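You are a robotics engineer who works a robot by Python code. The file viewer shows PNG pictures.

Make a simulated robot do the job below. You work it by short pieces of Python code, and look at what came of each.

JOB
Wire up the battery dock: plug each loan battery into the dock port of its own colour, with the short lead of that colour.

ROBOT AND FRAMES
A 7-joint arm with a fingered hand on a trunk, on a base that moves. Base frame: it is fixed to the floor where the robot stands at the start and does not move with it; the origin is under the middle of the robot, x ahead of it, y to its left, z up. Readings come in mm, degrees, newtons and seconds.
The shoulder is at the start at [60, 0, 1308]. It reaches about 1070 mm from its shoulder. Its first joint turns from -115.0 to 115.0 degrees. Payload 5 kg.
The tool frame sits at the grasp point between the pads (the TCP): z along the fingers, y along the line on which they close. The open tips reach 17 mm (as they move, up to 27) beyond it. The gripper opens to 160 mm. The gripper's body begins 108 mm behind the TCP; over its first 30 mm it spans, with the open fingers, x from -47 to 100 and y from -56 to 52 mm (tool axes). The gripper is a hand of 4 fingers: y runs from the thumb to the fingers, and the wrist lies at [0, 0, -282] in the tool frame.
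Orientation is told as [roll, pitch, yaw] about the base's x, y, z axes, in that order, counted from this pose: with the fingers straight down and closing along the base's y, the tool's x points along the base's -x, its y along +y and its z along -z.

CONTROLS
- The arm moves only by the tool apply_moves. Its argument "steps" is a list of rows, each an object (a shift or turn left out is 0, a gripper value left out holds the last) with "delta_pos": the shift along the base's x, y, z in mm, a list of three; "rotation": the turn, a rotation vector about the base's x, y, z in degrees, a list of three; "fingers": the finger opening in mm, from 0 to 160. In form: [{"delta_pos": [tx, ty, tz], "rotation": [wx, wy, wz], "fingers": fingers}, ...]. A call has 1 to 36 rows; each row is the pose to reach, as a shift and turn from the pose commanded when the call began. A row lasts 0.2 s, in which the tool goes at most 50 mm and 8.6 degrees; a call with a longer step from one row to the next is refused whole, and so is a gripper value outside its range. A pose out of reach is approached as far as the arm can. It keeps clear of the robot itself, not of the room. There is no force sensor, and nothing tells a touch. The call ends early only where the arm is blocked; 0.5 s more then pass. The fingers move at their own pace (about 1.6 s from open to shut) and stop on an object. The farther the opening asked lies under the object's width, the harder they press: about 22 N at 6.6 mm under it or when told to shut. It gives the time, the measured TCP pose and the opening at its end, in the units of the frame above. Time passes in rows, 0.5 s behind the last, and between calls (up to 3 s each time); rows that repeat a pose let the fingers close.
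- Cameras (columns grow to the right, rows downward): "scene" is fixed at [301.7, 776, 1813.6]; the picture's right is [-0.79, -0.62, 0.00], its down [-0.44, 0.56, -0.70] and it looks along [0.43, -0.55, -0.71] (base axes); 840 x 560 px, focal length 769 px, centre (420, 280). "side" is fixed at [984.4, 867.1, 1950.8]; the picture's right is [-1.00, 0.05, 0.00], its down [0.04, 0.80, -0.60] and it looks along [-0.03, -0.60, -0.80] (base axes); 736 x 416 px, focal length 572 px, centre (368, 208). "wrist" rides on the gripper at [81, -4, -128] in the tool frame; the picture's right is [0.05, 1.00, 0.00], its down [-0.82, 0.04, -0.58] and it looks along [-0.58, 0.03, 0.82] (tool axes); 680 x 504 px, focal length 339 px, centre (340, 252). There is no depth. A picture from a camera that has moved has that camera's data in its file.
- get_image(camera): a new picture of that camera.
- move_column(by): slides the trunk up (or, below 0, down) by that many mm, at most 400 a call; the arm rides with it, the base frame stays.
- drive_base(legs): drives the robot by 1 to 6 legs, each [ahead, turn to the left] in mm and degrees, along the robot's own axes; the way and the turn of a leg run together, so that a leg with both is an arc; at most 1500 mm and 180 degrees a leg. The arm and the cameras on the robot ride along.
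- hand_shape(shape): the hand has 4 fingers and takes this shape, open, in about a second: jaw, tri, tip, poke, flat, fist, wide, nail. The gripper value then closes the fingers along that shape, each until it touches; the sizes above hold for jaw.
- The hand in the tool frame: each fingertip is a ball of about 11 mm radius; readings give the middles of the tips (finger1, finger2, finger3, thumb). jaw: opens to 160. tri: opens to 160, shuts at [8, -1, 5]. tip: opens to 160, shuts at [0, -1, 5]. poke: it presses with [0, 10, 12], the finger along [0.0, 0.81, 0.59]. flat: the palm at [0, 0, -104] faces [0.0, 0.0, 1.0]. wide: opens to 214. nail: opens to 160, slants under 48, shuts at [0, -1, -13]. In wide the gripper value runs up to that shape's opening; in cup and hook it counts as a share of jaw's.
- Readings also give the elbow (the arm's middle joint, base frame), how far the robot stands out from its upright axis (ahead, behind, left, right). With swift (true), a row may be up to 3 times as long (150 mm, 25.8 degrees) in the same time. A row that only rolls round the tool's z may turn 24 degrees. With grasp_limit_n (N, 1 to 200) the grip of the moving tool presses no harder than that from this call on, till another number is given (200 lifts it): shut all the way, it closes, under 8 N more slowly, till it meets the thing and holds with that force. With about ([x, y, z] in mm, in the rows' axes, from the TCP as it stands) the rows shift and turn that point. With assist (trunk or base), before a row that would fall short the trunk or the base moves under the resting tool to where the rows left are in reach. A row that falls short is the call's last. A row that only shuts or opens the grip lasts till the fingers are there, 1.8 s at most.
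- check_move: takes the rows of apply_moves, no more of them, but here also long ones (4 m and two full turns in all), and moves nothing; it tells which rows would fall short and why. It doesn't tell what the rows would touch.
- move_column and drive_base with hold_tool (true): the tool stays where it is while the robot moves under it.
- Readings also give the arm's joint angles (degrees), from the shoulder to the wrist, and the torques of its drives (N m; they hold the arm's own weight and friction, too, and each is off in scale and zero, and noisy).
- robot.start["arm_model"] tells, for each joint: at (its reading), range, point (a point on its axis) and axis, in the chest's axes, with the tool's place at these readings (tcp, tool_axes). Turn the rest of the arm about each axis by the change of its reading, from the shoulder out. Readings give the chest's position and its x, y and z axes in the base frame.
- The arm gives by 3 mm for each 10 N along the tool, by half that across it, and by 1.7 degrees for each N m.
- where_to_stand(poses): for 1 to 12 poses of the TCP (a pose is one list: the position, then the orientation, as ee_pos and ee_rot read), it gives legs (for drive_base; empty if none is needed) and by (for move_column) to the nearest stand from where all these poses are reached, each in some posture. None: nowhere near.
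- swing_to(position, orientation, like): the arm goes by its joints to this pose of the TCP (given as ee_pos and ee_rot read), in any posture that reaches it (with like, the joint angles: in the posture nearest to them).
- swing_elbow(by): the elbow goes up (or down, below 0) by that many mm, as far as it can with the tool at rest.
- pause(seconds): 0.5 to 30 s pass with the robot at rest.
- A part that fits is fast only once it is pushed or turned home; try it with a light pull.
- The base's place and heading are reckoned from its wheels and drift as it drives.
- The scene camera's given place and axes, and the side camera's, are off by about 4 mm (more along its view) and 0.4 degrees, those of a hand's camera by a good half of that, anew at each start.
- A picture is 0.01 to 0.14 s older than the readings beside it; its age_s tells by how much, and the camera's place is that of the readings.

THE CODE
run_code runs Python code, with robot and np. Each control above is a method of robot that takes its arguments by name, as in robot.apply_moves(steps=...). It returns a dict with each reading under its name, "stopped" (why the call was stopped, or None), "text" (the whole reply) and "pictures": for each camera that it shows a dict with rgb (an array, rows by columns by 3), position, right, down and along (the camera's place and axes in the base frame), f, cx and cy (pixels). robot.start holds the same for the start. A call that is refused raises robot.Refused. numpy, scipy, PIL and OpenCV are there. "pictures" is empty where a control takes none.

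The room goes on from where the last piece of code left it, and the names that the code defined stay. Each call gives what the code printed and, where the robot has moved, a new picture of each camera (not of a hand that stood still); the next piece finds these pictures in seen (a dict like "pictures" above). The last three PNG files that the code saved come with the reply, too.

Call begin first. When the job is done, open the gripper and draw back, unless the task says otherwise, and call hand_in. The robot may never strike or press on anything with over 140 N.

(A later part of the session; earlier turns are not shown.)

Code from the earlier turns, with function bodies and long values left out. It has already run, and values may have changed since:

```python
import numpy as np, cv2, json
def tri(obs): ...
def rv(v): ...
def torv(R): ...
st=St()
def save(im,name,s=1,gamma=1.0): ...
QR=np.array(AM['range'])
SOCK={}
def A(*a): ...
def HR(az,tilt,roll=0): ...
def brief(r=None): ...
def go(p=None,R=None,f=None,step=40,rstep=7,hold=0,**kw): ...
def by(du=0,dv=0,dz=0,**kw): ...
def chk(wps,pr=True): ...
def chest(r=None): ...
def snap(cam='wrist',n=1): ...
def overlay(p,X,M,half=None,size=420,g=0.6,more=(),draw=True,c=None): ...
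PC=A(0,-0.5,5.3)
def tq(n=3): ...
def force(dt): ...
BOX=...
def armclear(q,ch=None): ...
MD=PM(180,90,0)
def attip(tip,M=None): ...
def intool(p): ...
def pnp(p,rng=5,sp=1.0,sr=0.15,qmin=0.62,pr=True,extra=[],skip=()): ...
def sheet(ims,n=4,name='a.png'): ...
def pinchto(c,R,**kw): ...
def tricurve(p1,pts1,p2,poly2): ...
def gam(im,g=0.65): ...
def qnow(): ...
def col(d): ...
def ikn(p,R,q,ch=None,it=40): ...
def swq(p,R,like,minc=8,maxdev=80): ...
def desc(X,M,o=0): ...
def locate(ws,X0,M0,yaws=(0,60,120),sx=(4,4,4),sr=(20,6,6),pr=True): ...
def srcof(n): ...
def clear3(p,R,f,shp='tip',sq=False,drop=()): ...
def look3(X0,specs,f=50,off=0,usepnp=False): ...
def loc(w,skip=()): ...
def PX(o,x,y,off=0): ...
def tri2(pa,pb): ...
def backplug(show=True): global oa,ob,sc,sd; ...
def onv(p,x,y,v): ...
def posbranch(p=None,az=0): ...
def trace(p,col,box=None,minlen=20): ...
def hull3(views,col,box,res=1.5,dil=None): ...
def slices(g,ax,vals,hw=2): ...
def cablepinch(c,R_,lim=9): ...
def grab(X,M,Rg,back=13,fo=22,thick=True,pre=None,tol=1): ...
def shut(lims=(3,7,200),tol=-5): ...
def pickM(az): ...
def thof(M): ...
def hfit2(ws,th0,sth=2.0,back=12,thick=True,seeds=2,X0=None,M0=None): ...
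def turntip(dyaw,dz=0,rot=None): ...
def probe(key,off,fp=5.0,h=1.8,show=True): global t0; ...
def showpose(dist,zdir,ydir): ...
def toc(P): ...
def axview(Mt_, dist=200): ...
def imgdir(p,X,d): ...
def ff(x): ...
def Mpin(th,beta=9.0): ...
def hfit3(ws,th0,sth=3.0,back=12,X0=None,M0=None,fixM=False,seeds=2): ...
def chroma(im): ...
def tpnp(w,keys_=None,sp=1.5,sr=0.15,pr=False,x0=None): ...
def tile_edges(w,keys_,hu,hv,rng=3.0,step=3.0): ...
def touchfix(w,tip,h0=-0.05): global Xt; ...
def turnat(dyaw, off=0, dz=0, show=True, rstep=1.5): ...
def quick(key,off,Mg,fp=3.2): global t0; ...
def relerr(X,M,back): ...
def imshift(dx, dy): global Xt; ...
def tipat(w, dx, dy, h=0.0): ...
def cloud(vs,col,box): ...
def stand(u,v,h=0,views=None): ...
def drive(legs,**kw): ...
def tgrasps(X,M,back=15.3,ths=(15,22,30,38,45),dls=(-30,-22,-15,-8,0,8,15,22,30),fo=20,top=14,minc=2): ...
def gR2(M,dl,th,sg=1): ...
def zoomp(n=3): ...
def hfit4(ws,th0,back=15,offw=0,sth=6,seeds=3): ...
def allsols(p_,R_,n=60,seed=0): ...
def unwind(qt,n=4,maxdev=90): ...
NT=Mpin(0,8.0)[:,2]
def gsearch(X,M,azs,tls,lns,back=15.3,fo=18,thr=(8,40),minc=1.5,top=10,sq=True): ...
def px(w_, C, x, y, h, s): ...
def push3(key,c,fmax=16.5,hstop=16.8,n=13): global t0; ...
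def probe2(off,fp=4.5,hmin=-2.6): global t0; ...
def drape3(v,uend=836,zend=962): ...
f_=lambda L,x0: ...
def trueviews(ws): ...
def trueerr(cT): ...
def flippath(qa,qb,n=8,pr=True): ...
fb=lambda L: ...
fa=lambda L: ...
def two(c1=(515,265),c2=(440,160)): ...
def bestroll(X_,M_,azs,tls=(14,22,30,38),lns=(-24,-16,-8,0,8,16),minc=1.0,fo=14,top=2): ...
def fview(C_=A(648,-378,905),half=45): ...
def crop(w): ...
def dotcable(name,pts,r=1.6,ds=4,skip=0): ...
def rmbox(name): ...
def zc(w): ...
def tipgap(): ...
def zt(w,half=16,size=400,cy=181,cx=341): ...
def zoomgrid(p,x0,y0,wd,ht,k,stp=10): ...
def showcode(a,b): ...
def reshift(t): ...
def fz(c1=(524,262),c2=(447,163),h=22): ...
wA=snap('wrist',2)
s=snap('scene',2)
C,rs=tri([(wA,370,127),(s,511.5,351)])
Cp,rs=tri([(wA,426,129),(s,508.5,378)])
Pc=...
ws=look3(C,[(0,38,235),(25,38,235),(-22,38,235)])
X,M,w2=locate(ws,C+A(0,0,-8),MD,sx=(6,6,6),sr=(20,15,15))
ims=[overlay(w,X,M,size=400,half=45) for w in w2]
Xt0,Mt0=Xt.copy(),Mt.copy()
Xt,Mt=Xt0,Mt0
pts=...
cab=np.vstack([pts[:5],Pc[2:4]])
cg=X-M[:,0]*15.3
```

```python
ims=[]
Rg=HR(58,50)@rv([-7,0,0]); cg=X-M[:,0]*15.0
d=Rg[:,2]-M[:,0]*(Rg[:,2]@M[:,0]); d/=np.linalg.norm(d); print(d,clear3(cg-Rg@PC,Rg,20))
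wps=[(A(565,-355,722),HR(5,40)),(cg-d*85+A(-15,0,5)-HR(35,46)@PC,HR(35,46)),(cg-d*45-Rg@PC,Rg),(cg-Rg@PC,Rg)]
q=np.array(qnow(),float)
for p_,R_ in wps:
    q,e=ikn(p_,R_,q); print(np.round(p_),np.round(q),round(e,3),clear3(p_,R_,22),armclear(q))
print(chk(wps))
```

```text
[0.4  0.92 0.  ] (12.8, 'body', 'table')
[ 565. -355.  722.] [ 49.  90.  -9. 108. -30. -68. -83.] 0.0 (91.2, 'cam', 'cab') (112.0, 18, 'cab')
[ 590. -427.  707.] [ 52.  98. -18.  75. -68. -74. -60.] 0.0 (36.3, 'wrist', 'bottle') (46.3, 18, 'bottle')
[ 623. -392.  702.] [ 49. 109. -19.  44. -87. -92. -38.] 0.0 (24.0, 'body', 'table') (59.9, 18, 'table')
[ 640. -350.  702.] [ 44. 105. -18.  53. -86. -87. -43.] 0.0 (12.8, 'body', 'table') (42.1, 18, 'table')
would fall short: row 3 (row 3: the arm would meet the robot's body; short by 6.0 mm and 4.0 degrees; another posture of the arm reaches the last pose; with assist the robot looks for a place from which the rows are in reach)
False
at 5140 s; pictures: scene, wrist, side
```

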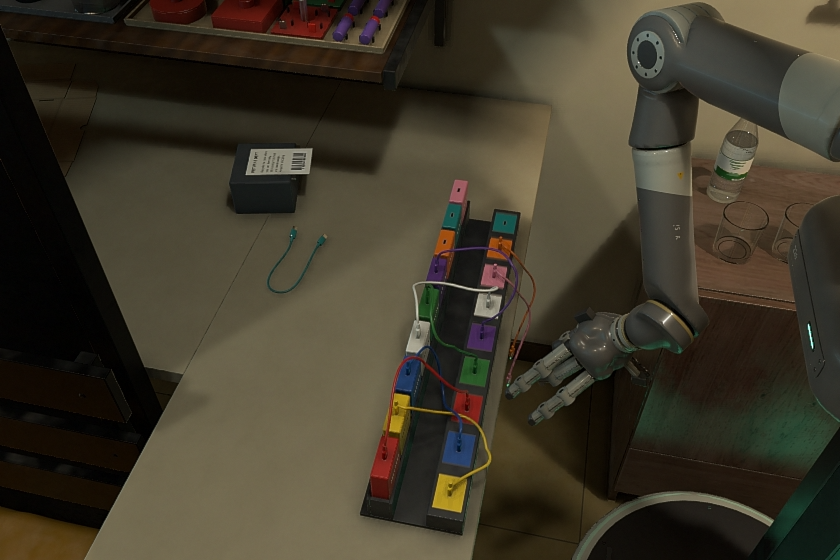

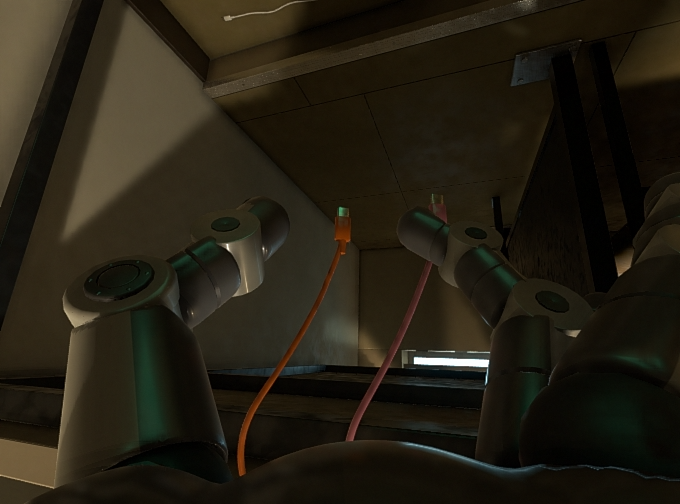

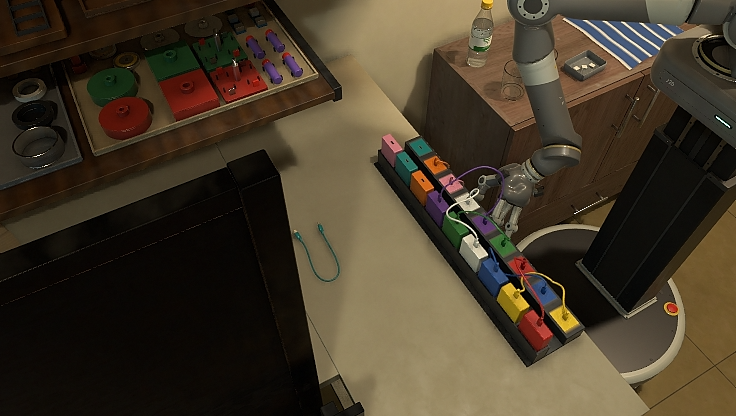

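```python
print(BOX['bottle'],BOX['cab'],chest()[0])
print([n for n in ('column','col','lower','trunk') if n in globals()])
print(srcof('run')); print(srcof('swing'))
```

```text
(100, 330, -850, -522, 800, 1025) (-700, 358, -895, -466, 0, 812) [ 172.06  -97.62 1359.18]
['col']
Traceback (most recent call last):
  File "code675", line 3, in <module>
    print(srcof('run')); print(srcof('swing'))
          ~~~~~^^^^^^^
  File "code187", line 2, in srcof
    f=globals()[n]; fn=f.__code__.co_filename; L=linecache.cache[fn][2]; i=f.__code__.co_firstlineno-1
                                                 ~~~~~~~~~~~~~~~^^^^
KeyError: '<string>'
at 5140 s; pictures: none, as the robot has not moved
```

```python
print(srcof('col'))
go(A(565,-355,725),HR(5,40),step=15,hold=2)
col(-110); brief(); print(chest()[0])
wps=[(A(590,-395,715),HR(32,45)),(cg-d*45-Rg@PC,Rg),(cg-Rg@PC,Rg)]
q=np.array(qnow(),float)
for p_,R_ in wps:
    q,e=ikn(p_,R_,q); print(np.round(p_),np.round(q),round(e,3),clear3(p_,R_,22),armclear(q))
print(chk(wps))
```

```text
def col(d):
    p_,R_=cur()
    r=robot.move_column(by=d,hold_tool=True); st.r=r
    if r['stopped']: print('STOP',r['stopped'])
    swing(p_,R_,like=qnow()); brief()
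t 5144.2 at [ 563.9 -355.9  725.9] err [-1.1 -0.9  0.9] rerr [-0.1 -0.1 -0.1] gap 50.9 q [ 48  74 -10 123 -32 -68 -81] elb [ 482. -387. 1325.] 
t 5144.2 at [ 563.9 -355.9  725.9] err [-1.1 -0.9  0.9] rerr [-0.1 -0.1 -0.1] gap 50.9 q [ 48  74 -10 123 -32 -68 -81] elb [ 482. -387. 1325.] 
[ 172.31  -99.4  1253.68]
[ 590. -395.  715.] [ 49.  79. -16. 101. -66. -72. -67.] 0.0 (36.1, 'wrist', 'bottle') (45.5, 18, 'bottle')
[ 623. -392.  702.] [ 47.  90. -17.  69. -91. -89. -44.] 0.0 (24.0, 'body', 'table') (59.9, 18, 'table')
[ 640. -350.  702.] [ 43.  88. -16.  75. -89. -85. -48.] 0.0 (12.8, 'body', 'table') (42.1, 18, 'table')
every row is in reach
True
at 5144 s; pictures: scene, wrist, side
```

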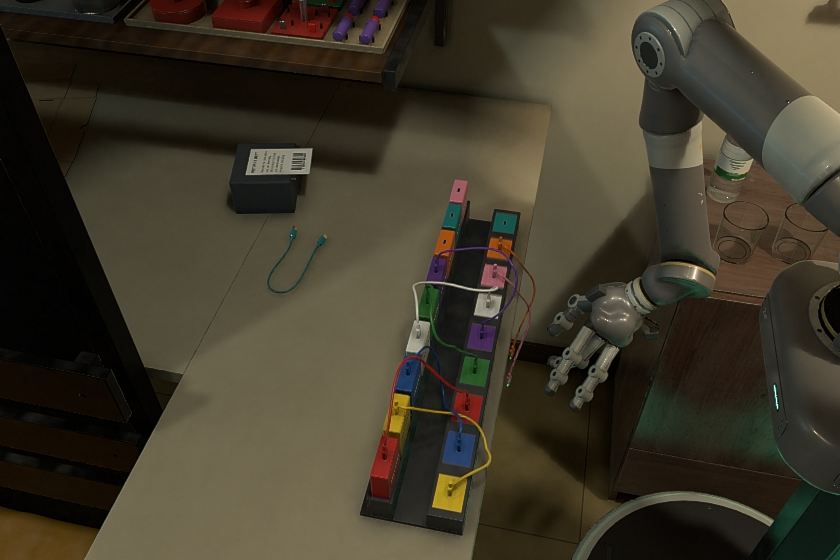

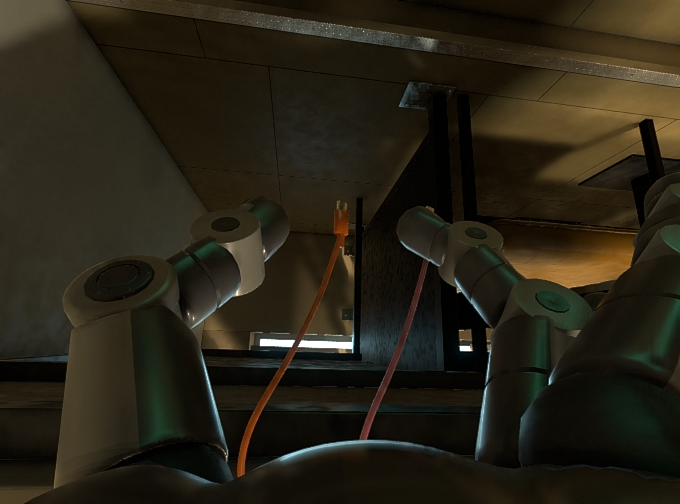

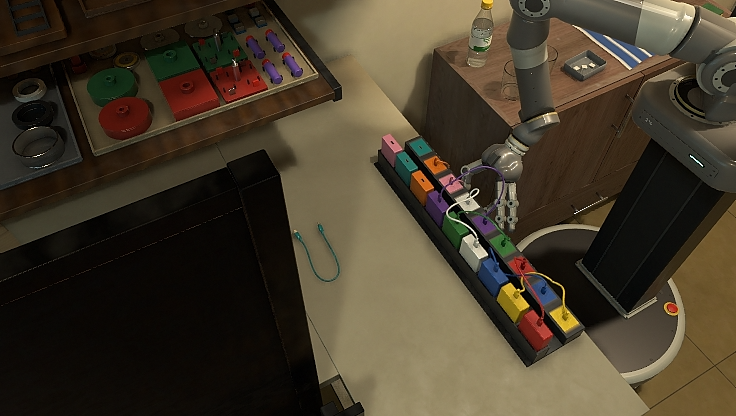

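```python
wv=[snap('wrist',2)]
go(A(595,-388,716),HR(32,45),f=30,step=15,hold=3); wv.append(snap('wrist',2))
pinchto(cg-d*50,Rg,f=24,step=12,hold=4); wv.append(snap('wrist',2))
pinchto(cg-d*28,Rg,step=8,hold=4,tol=0); wv.append(snap('wrist',2)); brief()
for w in wv: w['mask']=None
X1,M1,w2=locate(wv,X,M,yaws=(0,12,-12),sx=(2,2,2),sr=(10,3,3))
ims=[overlay(w,X1,M1,size=330,half=45) for w in wv]; sheet(ims,4)
```

```text
t 5149.1 at [ 629.2 -375.9  700.3] err [-0.1  0.1 -1.7] rerr [-0.3  0.2 -0.1] gap 23.6 q [ 44  89 -19  71 -88 -89 -46] elb [ 504. -375. 1222.] 
locate s 0.64 X [ 641.3 -348.3  684.9] lean [3.7 3.1] yaw -25.4 ray res [0.61, 1.33, 1.15, 0.4] alt yaw [' -25.4', ' -25.4']
at 5149 s; pictures: scene, wrist, side, a.png
```

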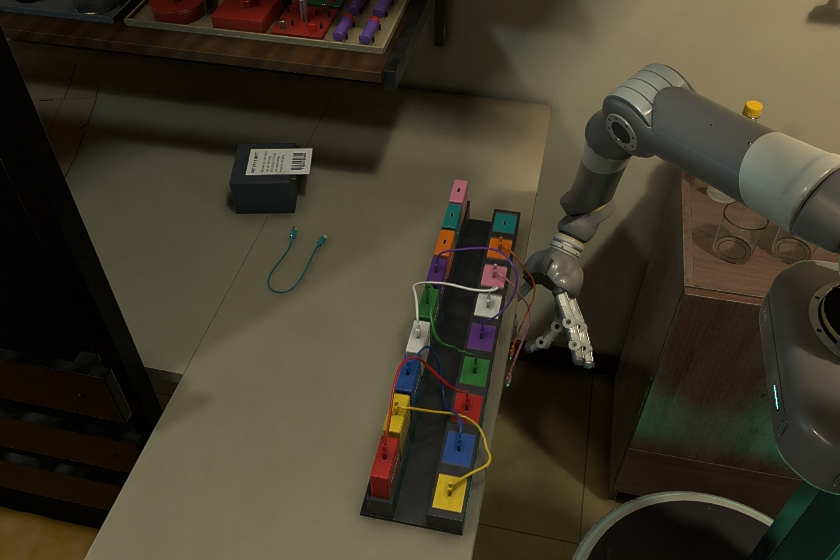

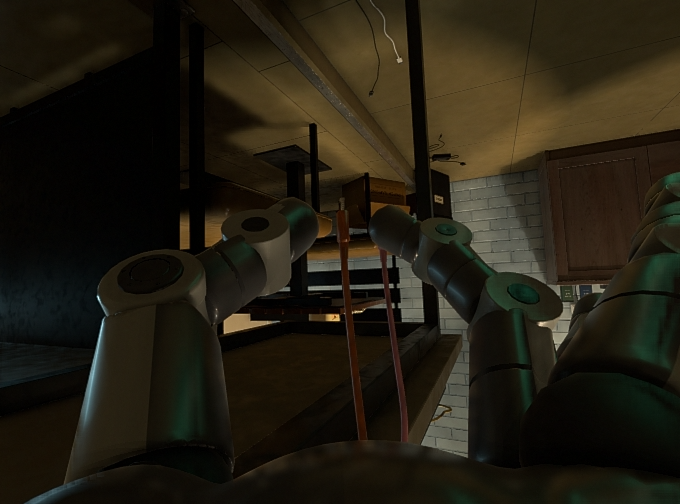

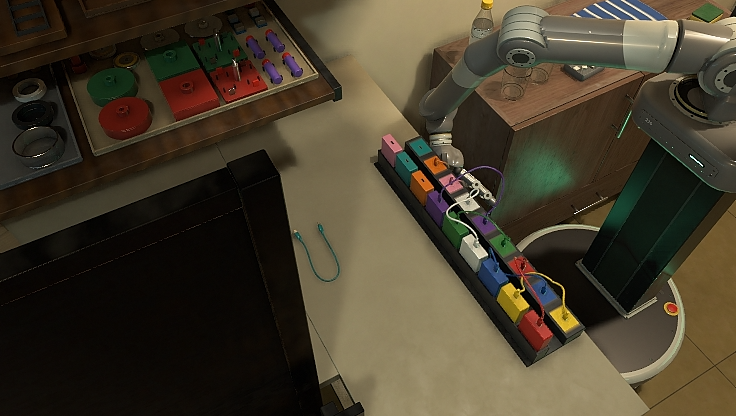

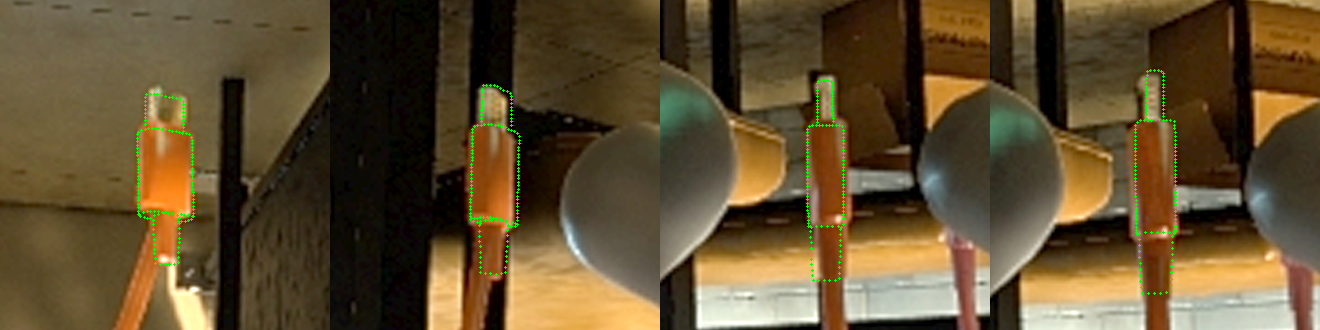

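```python
ims=[]
X=0.4*X+0.6*X1; M=rv(0.5*torv(M1@M.T))@M if np.linalg.norm(torv(M1@M.T))<30 else M; print(desc(X,M))
cg=X-M[:,0]*15.0
pinchto(cg-d*12,Rg,f=18,hold=3,step=6,tol=0); e,w,Xn=relerr(X,M,15.0); ims.append(overlay(w,X,M,size=400,half=45)); t0=tq(3)
pinchto(cg+(e-d*12)*0.7,Rg,hold=4,step=4,tol=-1); e,w,Xn=relerr(X,M,15.0); ims.append(overlay(w,X,M,size=400,half=45)); print(np.round(force(tq(3)-t0),1))
if np.linalg.norm(e)>0.9:
    by(*(e*0.8),hold=3,tol=-2); e,w,Xn=relerr(X,M,15.0); ims.append(overlay(w,Xn,M,size=400,half=45))
sheet(ims,3); brief()
```

```text
X [ 641.7 -347.7  684.4] lean [2.  1.4] yaw -26.4
rel err [ 6.2 11.7  0. ]
rel err [ 0.2 -1.1 -1.1]
[-0.1 -0.2 -0. ]
rel err [0.5 0.7 1. ]
t 5155.0 at [ 641.7 -351.   702.4] err [0.3 0.2 0.5] rerr [-0.3  0.2 -0.1] gap 18.6 q [ 41  88 -18  74 -86 -86 -48] elb [ 516. -364. 1229.]
at 5155 s; pictures: scene, wrist, side, a.png
```

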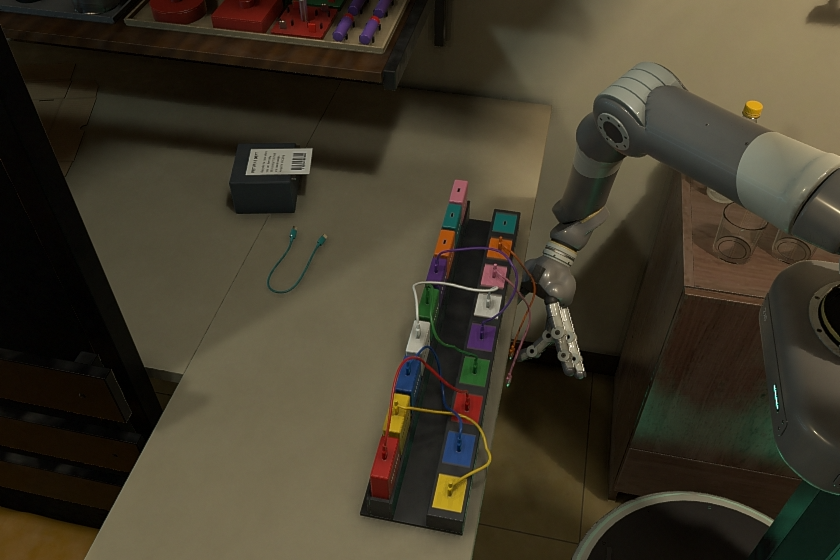

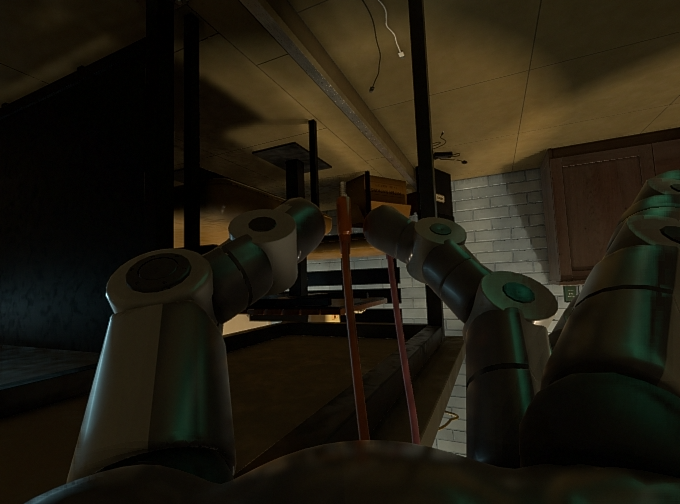

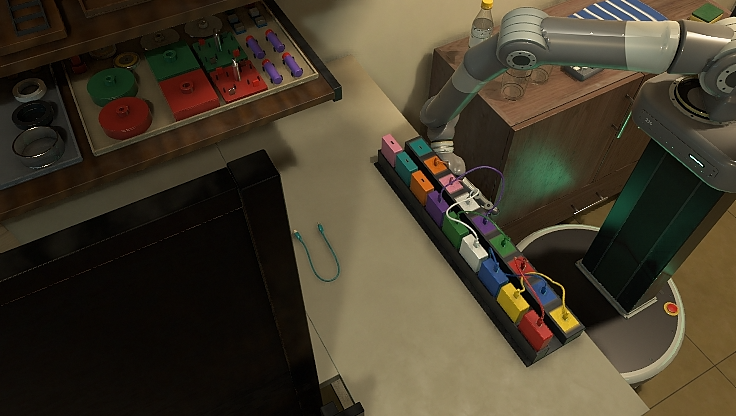

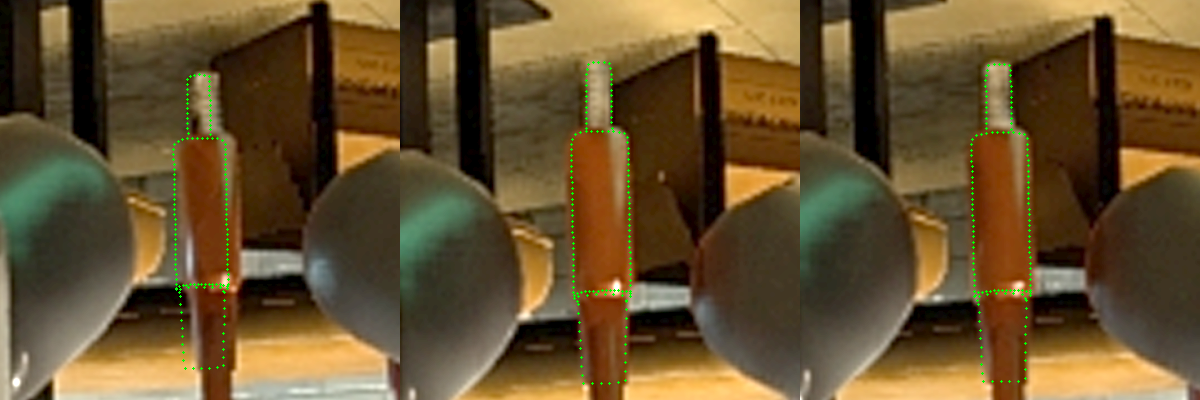

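```python
ims=[]
by(0.2,0.3,0.6,hold=3,tol=-2); e,w,Xn=relerr(X,M,15.0); ims.append(zc(w))
go(f=4,hold=5,tol=-5,grasp_limit_n=3); print('gap',st.r['finger_gap'],tipgap()); ims.append(zc(snap('wrist',2)))
go(f=0,hold=3,tol=-5,grasp_limit_n=7); print('gap',st.r['finger_gap'],tipgap()); w=snap('wrist',3); ims.append(zc(w))
Xa,Ma=hfit4([w],50); ims.append(overlay(intool(w),Xa,Ma,size=400,half=35)); sheet(ims,4)
```

```text
rel err [-1.  -0.5  0.2]
gap 6.9 27.0
gap 5.9 24.9
  0.503 th 45.5 side -5.8 roll -6.4 pinch in plug [-15.3  -0.1   0.3] tip [15.7 -2.8 20.3]
  0.503 th 45.6 side -5.9 roll -6.5 pinch in plug [-15.3  -0.    0.3] tip [15.7 -2.8 20.2]
  0.491 th 56.1 side -6.5 roll -7.5 pinch in plug [-15.9  -2.    0.6] tip [17.7 -3.  19. ]
at 5159 s; pictures: scene, wrist, side, a.png
```

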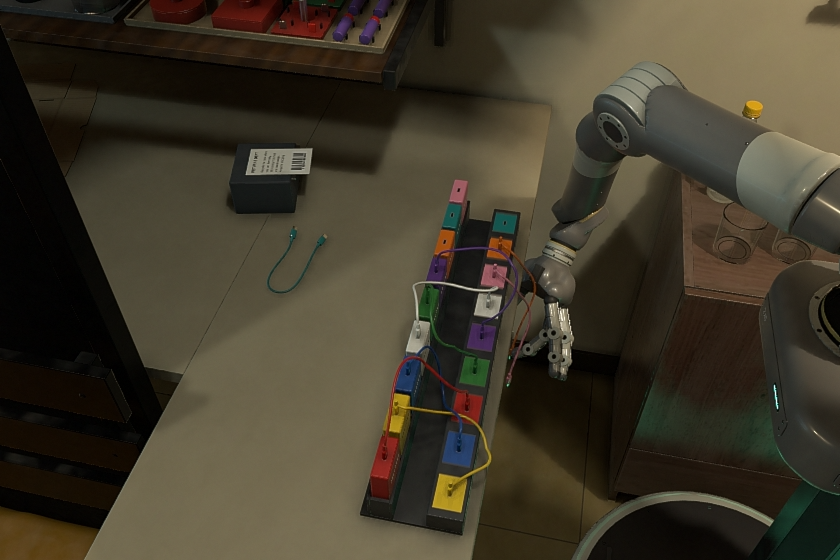

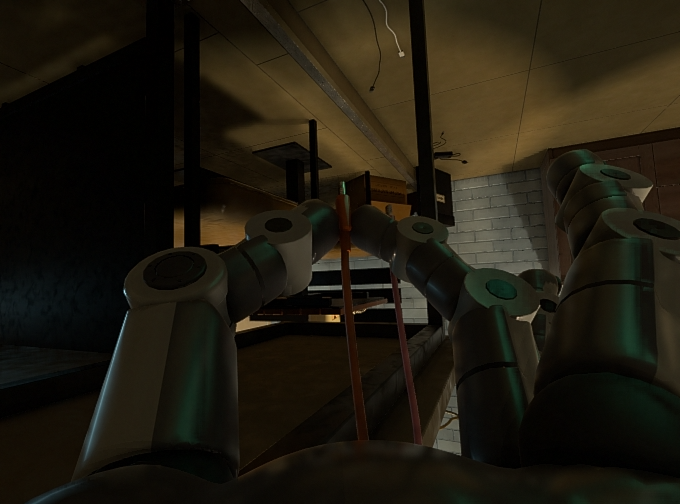

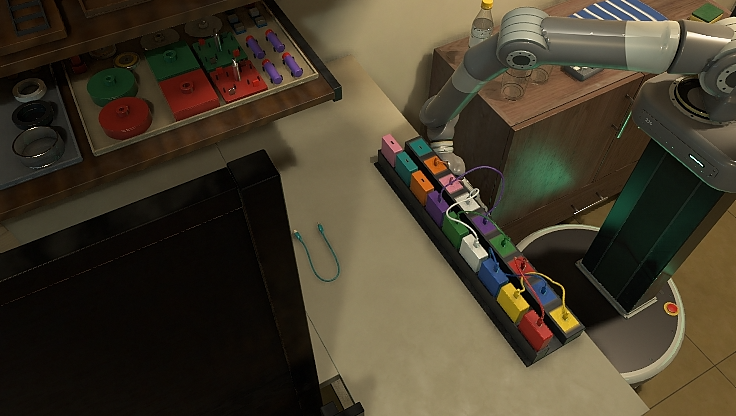

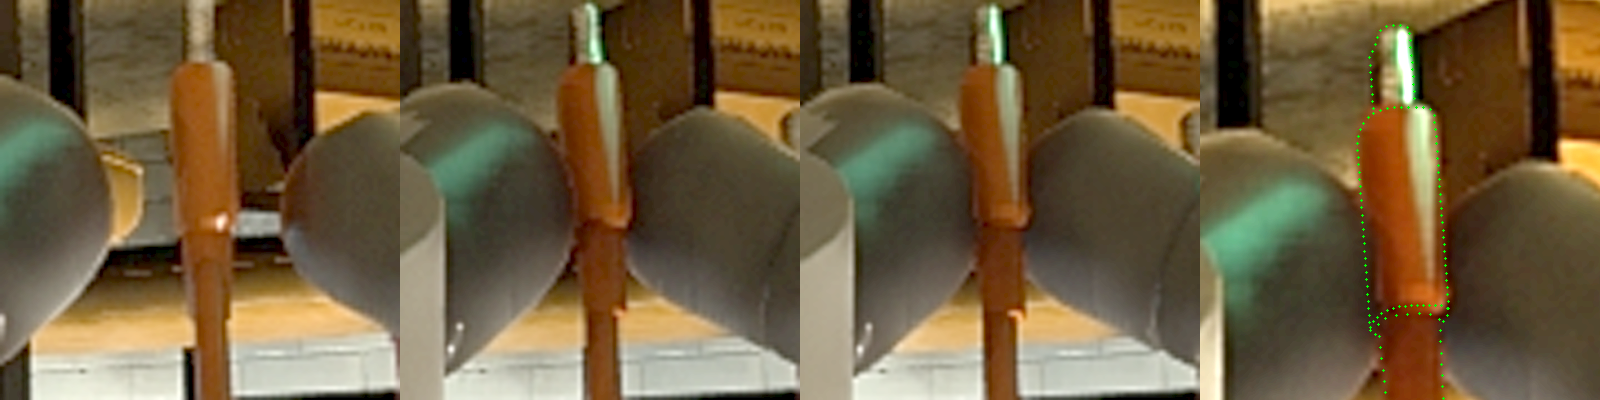

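```python
go(f=0,hold=3,tol=-5,grasp_limit_n=200); w=snap('wrist',3); ws=[w]; Xt,Mt=hfit4([w],48); ims=[overlay(intool(w),Xt,Mt,size=330,half=35)]
key='Borange'; sk=SOCK[key]; MB=pickM(90)
pf,Rf=attip(sk+A(0,0,-3),MB); print(np.round(pf),clear3(pf,Rf,0,sq=True))
wps=[(A(610,-368,722),HR(58,47)),(A(580,-385,780),HR(58,44)),(A(570,-388,860),HR(60,42)),(A(572,-388,930),HR(65,42)),(A(590,-385,1000),HR(72,42)),(A(640,-370,1050),HR(80,44)),(A(700,-345,1060),Rf),(pf+A(-25,0,38),Rf),(pf+A(0,0,15),Rf)]
q=np.array(qnow(),float)
for p_,R_ in wps:
    q,e=ikn(p_,R_,q); print(np.round(p_),np.round(q),round(e,3),clear3(p_,R_,0,sq=True),armclear(q))
print(chk(wps))
```

```text
0.498 th 46.5 side -5.7 roll -7.1 pinch in plug [-14.9  -1.1  -0.2] tip [15.6 -2.4 20.3]
  0.498 th 45.9 side -5.5 roll -6.9 pinch in plug [-15.   -1.3  -0.2] tip [15.3 -2.3 20.8]
  0.498 th 46.3 side -5.6 roll -6.8 pinch in plug [-15.   -1.3  -0.2] tip [15.4 -2.3 20.6]
[ 773. -318. 1000.] (2.3, 'thnail', 'bats')
[ 610. -368.  722.] [ 43.  82. -20.  87. -82. -81. -60.] 0.0 (32.9, 'body', 'table') (101.6, 18, 'table')
[ 580. -385.  780.] [ 42.  73. -24.  96. -84. -82. -61.] 0.0 (32.9, 'th', 'table') (98.3, 18, 'bottle')
[ 570. -388.  860.] [ 39.  62. -28. 103. -89. -84. -58.] 0.0 (38.0, 'th', 'table') (104.3, 18, 'bottle')
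[ 572. -388.  930.] [ 37.  55. -30. 104. -94. -89. -53.] 0.0 (63.7, 'th', 'table') (150.6, 18, 'bottle')
[ 590. -385. 1000.] [ 34.  48. -30. 101. -99. -96. -45.] 0.0 (85.8, 'thnail', 'bar') (225.3, 18, 'bottle')
[ 640. -370. 1050.] [  32.   46.  -26.   93. -100. -105.  -35.] 0.0 (101.1, 'thnail', 'plugPorange') (232.0, 18, 'shelf')
[ 700. -345. 1060.] [  31.   55.  -17.   72. -101. -122.  -18.] 0.0 (75.1, 'thnail', 'archP4') (93.5, 18, 'shelf')
[ 748. -318. 1038.] [  29.   60.  -15.   65. -100. -121.  -14.] 0.0 (33.0, 'wrist', 'shelf') (45.9, 18, 'shelf')
[ 773. -318. 1015.] [  29.   65.  -13.   58.  -99. -122.  -10.] 0.0 (8.0, 'wrist', 'shelf') (20.9, 18, 'shelf')
every row is in reach
True
at 5160 s; pictures: scene, wrist, side
```

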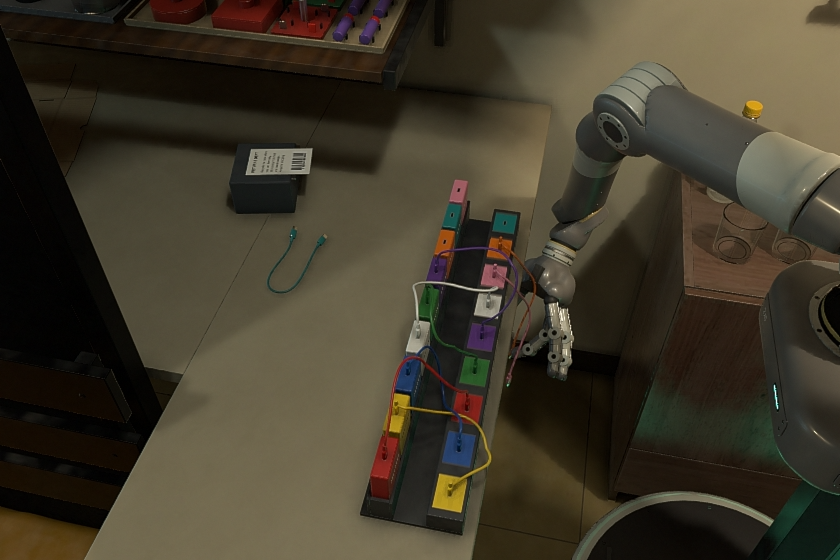

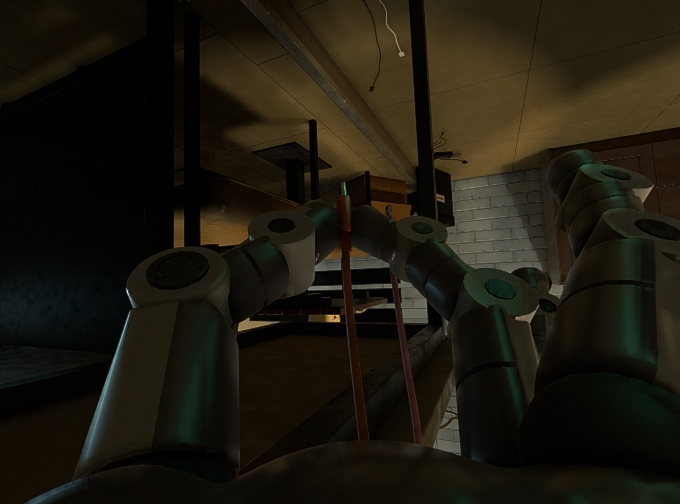

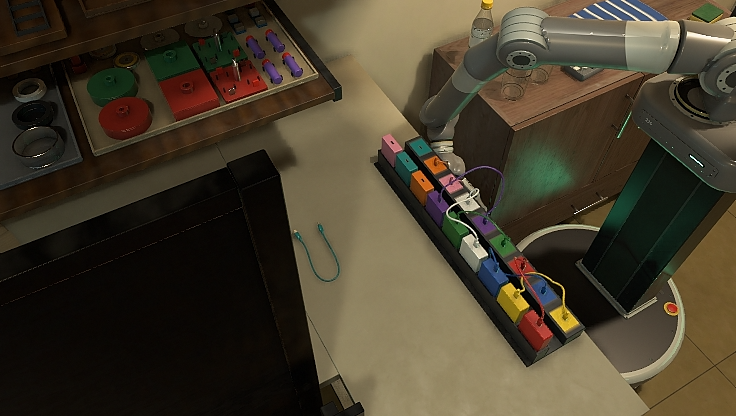

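```python
ims=[]
for i,(p_,R_) in enumerate(wps[:5]):
    go(p_,R_,step=12 if i==0 else 18,hold=1 if i in (2,4) else 0)
    if i in (2,4): w=snap('wrist',2); ims.append(overlay(intool(w),Xt,Mt,size=330,half=35))
brief(); sheet(ims,2)
```

```text
t 5167.2 at [ 590.6 -385.4 1000. ] err [ 0.6 -0.4 -0. ] rerr [-0.1  0.  -0.3] gap 5.5 q [ 34  48 -30 101 -99 -96 -45] elb [ 479. -289. 1488.]
at 5167 s; pictures: scene, wrist, side, a.png
```

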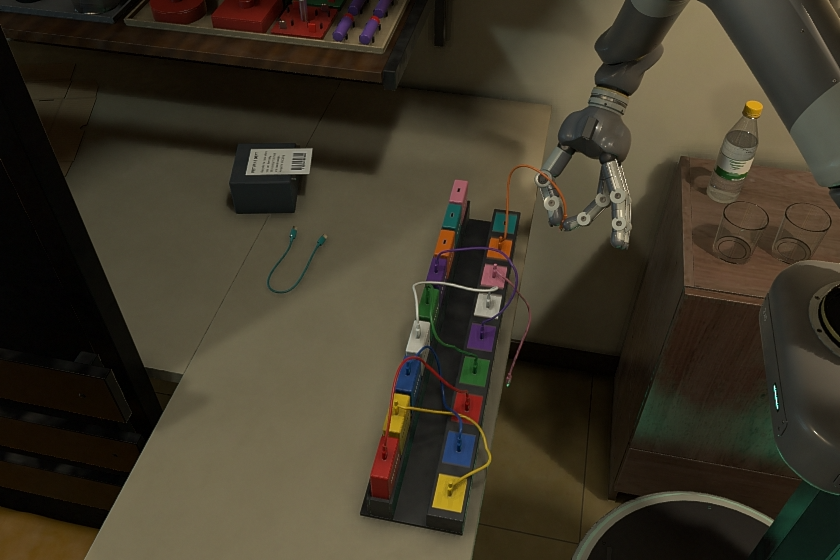

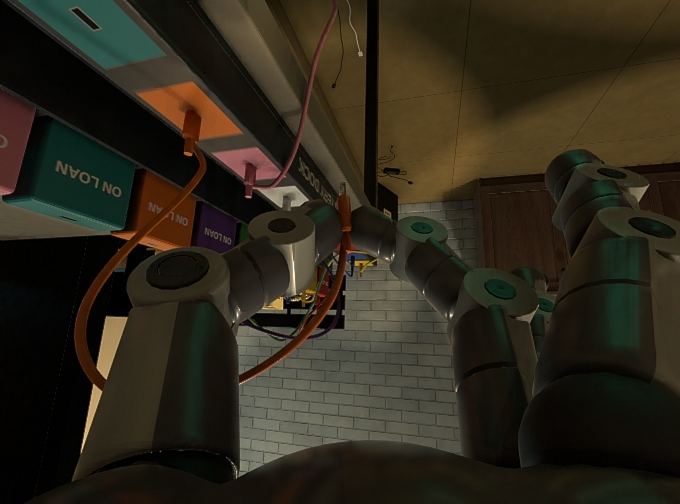

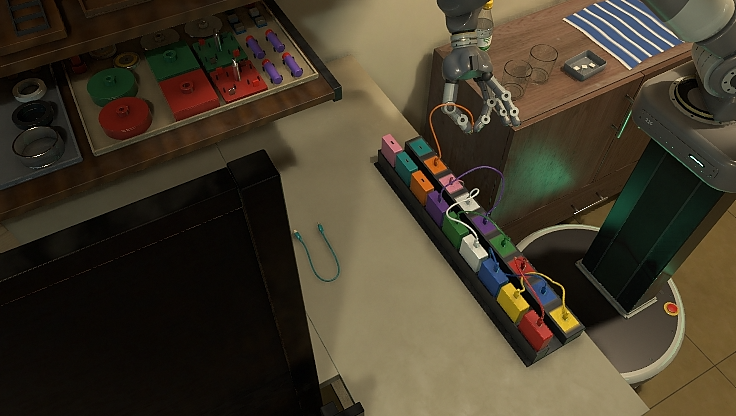

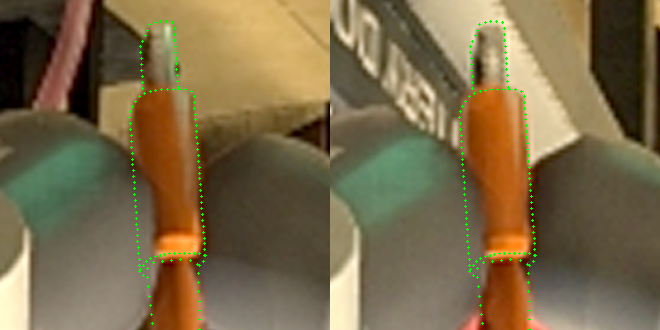

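```python
ims=[]; ws=[]
for i,(p_,R_) in enumerate(wps[5:8]):
    if i<2: p_=p_+A(0,10,0)
    go(p_,R_,step=12,hold=2); w=snap('wrist',3); ws.append(w); ims.append(overlay(intool(w),Xt,Mt,size=330,half=35))
brief(); sheet(ims,3)
w1=tpnp(w,sp=3,pr=True); q=pnp(w); print(np.round(q['position']-w['position'],1))
```

```text
t 5173.2 at [ 748.5 -316.8 1038.4] err [ 0.8  1.1 -0. ] rerr [-0.1 -0.2 -0.1] gap 5.3 q [  28   60  -15   66 -100 -121  -14] elb [ 538. -279. 1418.] 
tpnp [ 2.04 -1.33 -1.63  0.   -0.03  0.06] 97 rms 0.11
pnp: no sockets
[0. 0. 0.]
at 5173 s; pictures: scene, wrist, side, a.png
```

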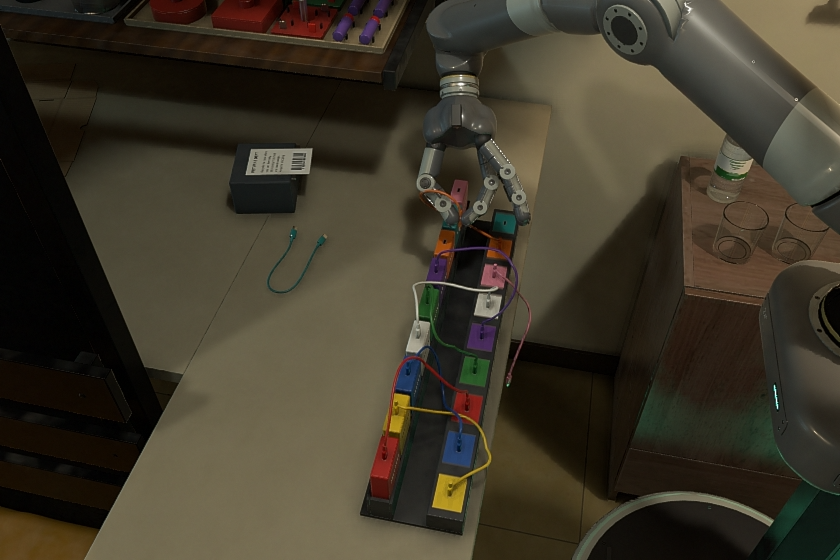

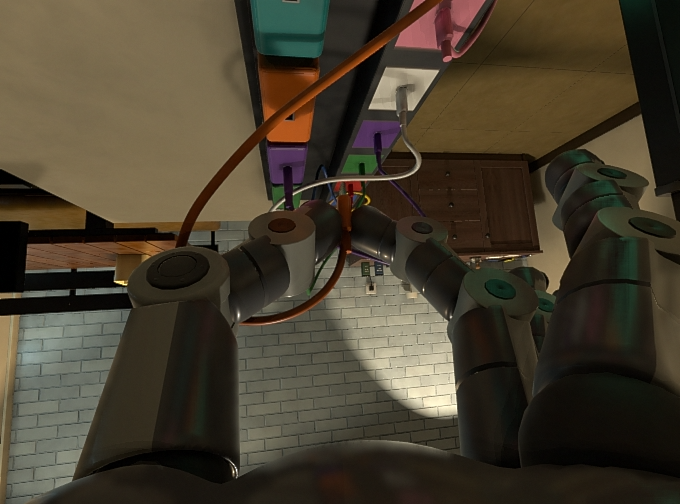

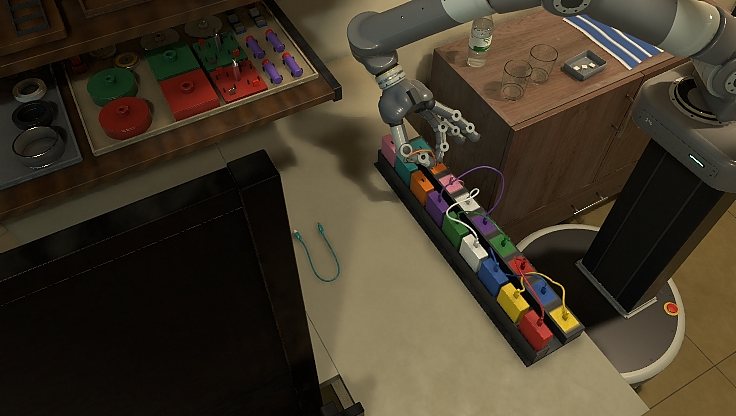

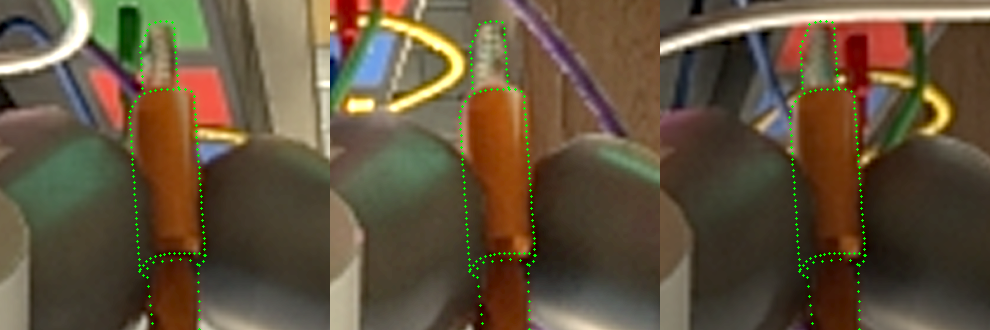

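```python
ims=[]
go(wps[6][0]+A(0,10,0),wps[6][1],step=15); go(wps[5][0]+A(0,10,0),wps[5][1],step=15); go(*wps[4],step=15,hold=1)
ims.append(gam(snap('wrist',1)['rgb'])[::2,::2])
w2p=[(A(595,-440,1000),HR(72,40)),(A(650,-455,1020),HR(76,38)),(A(710,-455,1040),HR(82,38))]
print(chk(w2p))
for p_,R_ in w2p:
    go(p_,R_,step=15,hold=1); ims.append(gam(snap('wrist',1)['rgb'])[::2,::2])
brief(); save(np.vstack([np.hstack(ims[:2]),np.hstack(ims[2:])]),'a.png')
```

```text
every row is in reach
True
t 5182.6 at [ 709.4 -454.5 1040.3] err [-0.6  0.5  0.3] rerr [-0.  -0.1 -0.1] gap 5.3 q [  37   58  -23   67  -99 -112  -22] elb [ 502. -319. 1428.]
at 5183 s; pictures: scene, wrist, side, a.png
```

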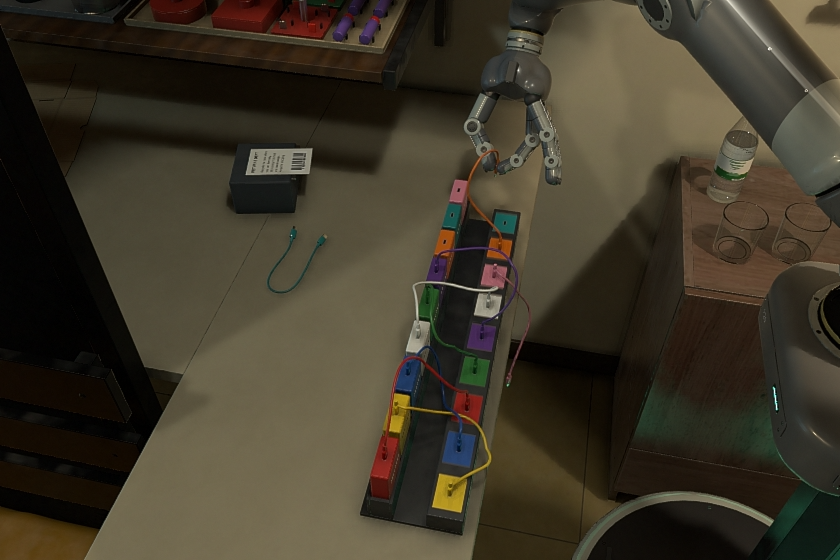

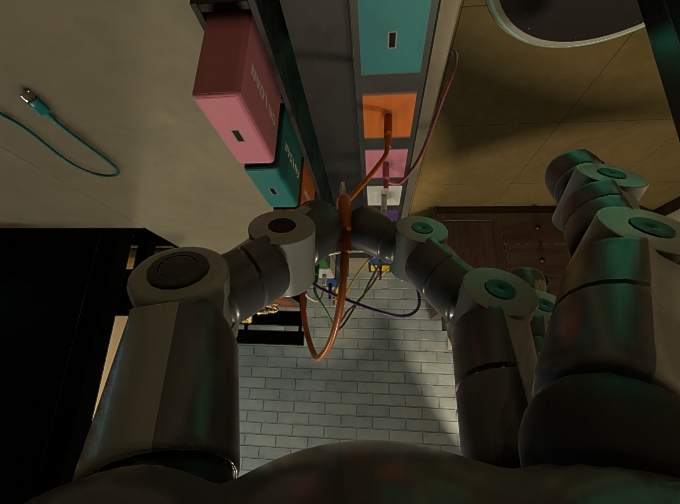

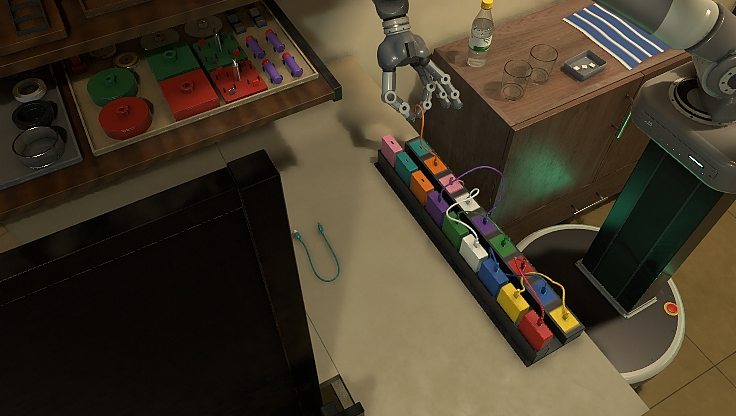

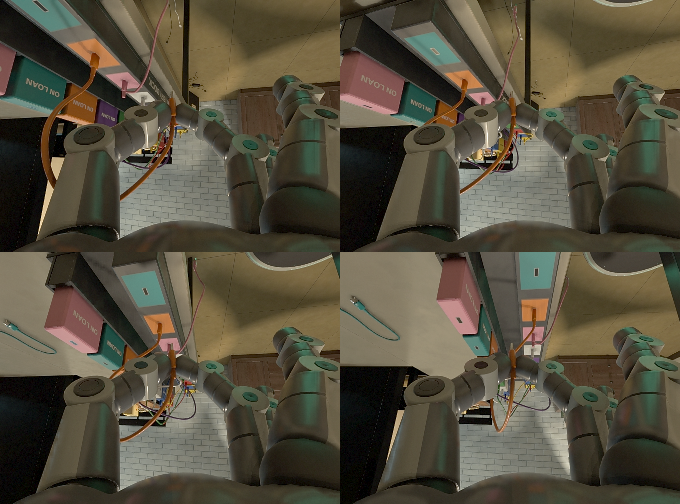

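```python
ims=[]
w2p=[(A(760,-450,1040),HR(72,38)),(A(795,-430,1040),HR(62,38)),(A(795,-385,1040),HR(62,38))]
q=np.array(qnow(),float)
for p_,R_ in w2p:
    q,e=ikn(p_,R_,q); print(np.round(p_),np.round(q),round(e,3),clear3(p_,R_,0,sq=True),armclear(q))
assert chk(w2p)
for p_,R_ in w2p:
    go(p_,R_,step=15,hold=1); ims.append(gam(snap('wrist',1)['rgb'])[::2,::2])
brief(); save(np.hstack(ims),'a.png')
```

```text
[ 760. -450. 1040.] [  35.   59.  -23.   65.  -96. -107.  -15.] 0.0 (41.8, 'thnail', 'bats') (131.6, 18, 'shelf')
[ 795. -430. 1040.] [ 32.  56. -24.  70. -94. -98. -12.] 0.0 (41.7, 'f2nail', 'bats') (124.4, 18, 'shelf')
[ 795. -385. 1040.] [ 27.  52. -25.  79. -95. -93. -16.] 0.0 (41.7, 'f2nail', 'bats') (124.4, 18, 'shelf')
every row is in reach
t 5186.2 at [ 794.7 -384.3 1040.3] err [-0.3  0.7  0.3] rerr [0.1 0.1 0.2] gap 5.3 q [ 26  52 -25  79 -95 -93 -16] elb [ 519. -259. 1463.]
at 5186 s; pictures: scene, wrist, side, a.png
```

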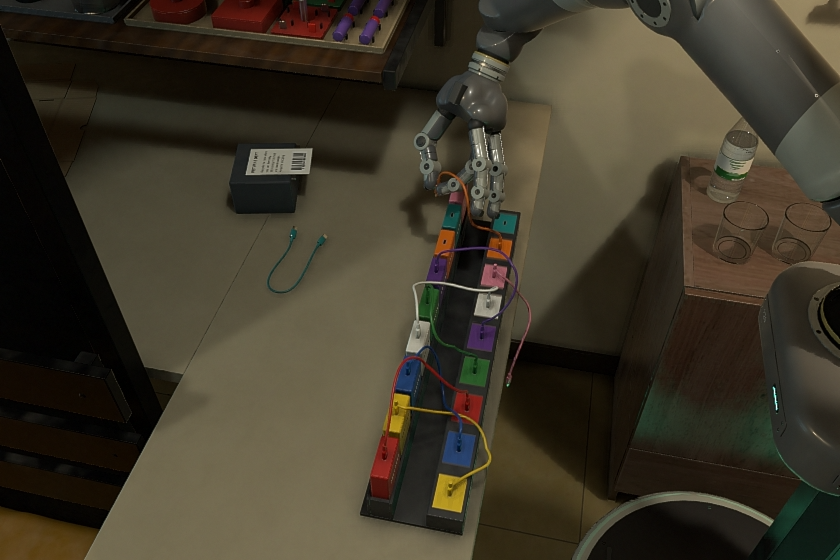

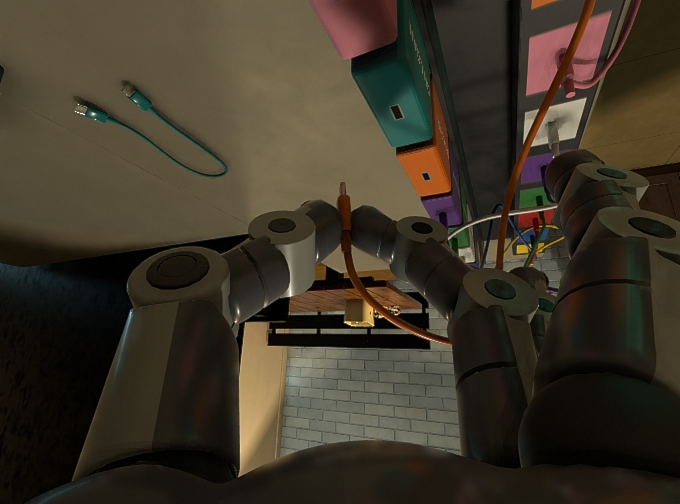

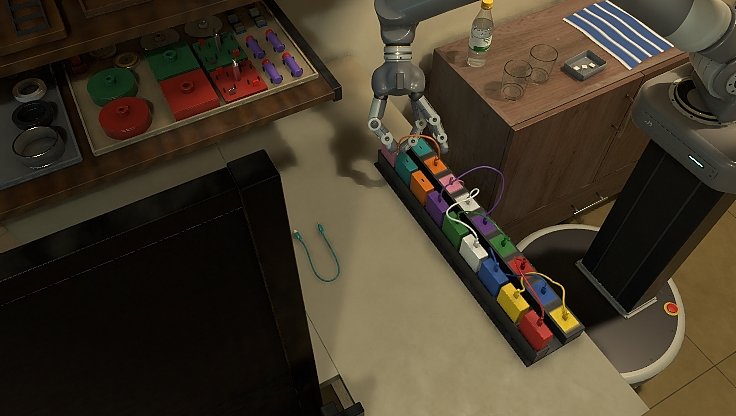

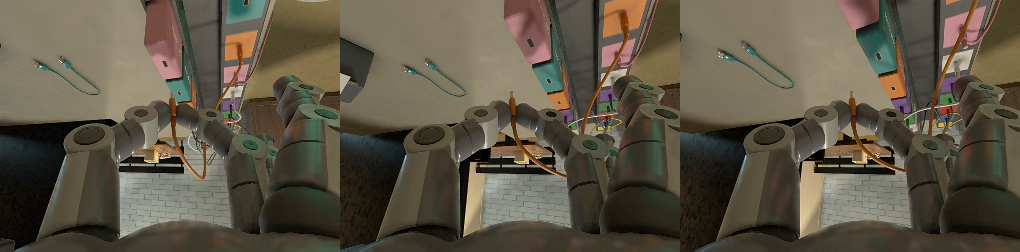

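```python
ims=[]; ws=[]
go(A(786,-350,1038),HR(72,42),step=10)
p_,R_=attip(sk+A(-4,0,28),MB); go(p_,R_,step=8,hold=3); w=snap('wrist',3); ws.append(w); print(armclear(qnow()))
q=pnp(w); print(np.round(q['position']-w['position'],1)); w1=tpnp(w,sp=3,pr=True)
p_,R_=attip(sk+A(-2.5,1,14),MB); go(p_,R_,step=8,hold=3,tol=0); w=snap('wrist',4); ws.append(w)
for sk_ in ((),(key,)):
    q=pnp(w,skip=sk_) if False else loc(w,sk_); print(np.round(q['position']-w['position'],2),q.get('good'))
w1=tpnp(w,sp=3,pr=True)
Xn,Mn=hfit4(ws,46,back=15); ims+=[overlay(intool(w),Xn,Mn,size=400,half=35) for w in ws]; sheet(ims,2); brief()
```

```text
(25.3, 18, 'shelf')
pnp [ 2.69 -0.34 -1.27 -0.07 -0.04 -0.05] n 1 good 1 med 0.01
[ 2.7 -0.3 -1.3]
tpnp [ 2.37 -1.87 -0.96  0.03 -0.09 -0.01] 116 rms 0.12
[ 2.19 -0.48 -1.13] 2
[ 2.07 -0.38 -1.15] 1
tpnp [ 1.51 -0.32 -1.89  0.07 -0.02 -0.02] 131 rms 0.1
  0.482 th 41.1 side -5.4 roll -6.6 pinch in plug [-15.3  -1.6  -0.2] tip [13.9 -2.3 22.4]
  0.480 th 41.6 side -5.3 roll -6.3 pinch in plug [-15.4  -1.8  -0.2] tip [13.9 -2.3 22.4]
  0.478 th 44.2 side -5.0 roll -6.7 pinch in plug [-15.1  -1.9  -0.3] tip [14.4 -2.2 21.7]
t 5190.3 at [ 769.6 -316.1 1016.2] err [-0.5  0.8 -1.2] rerr [-0.3  0.1 -0.3] gap 5.3 q [  29   64  -14   59  -99 -122  -11] elb [ 548. -283. 1387.]
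at 5190 s; pictures: scene, wrist, side, a.png
```

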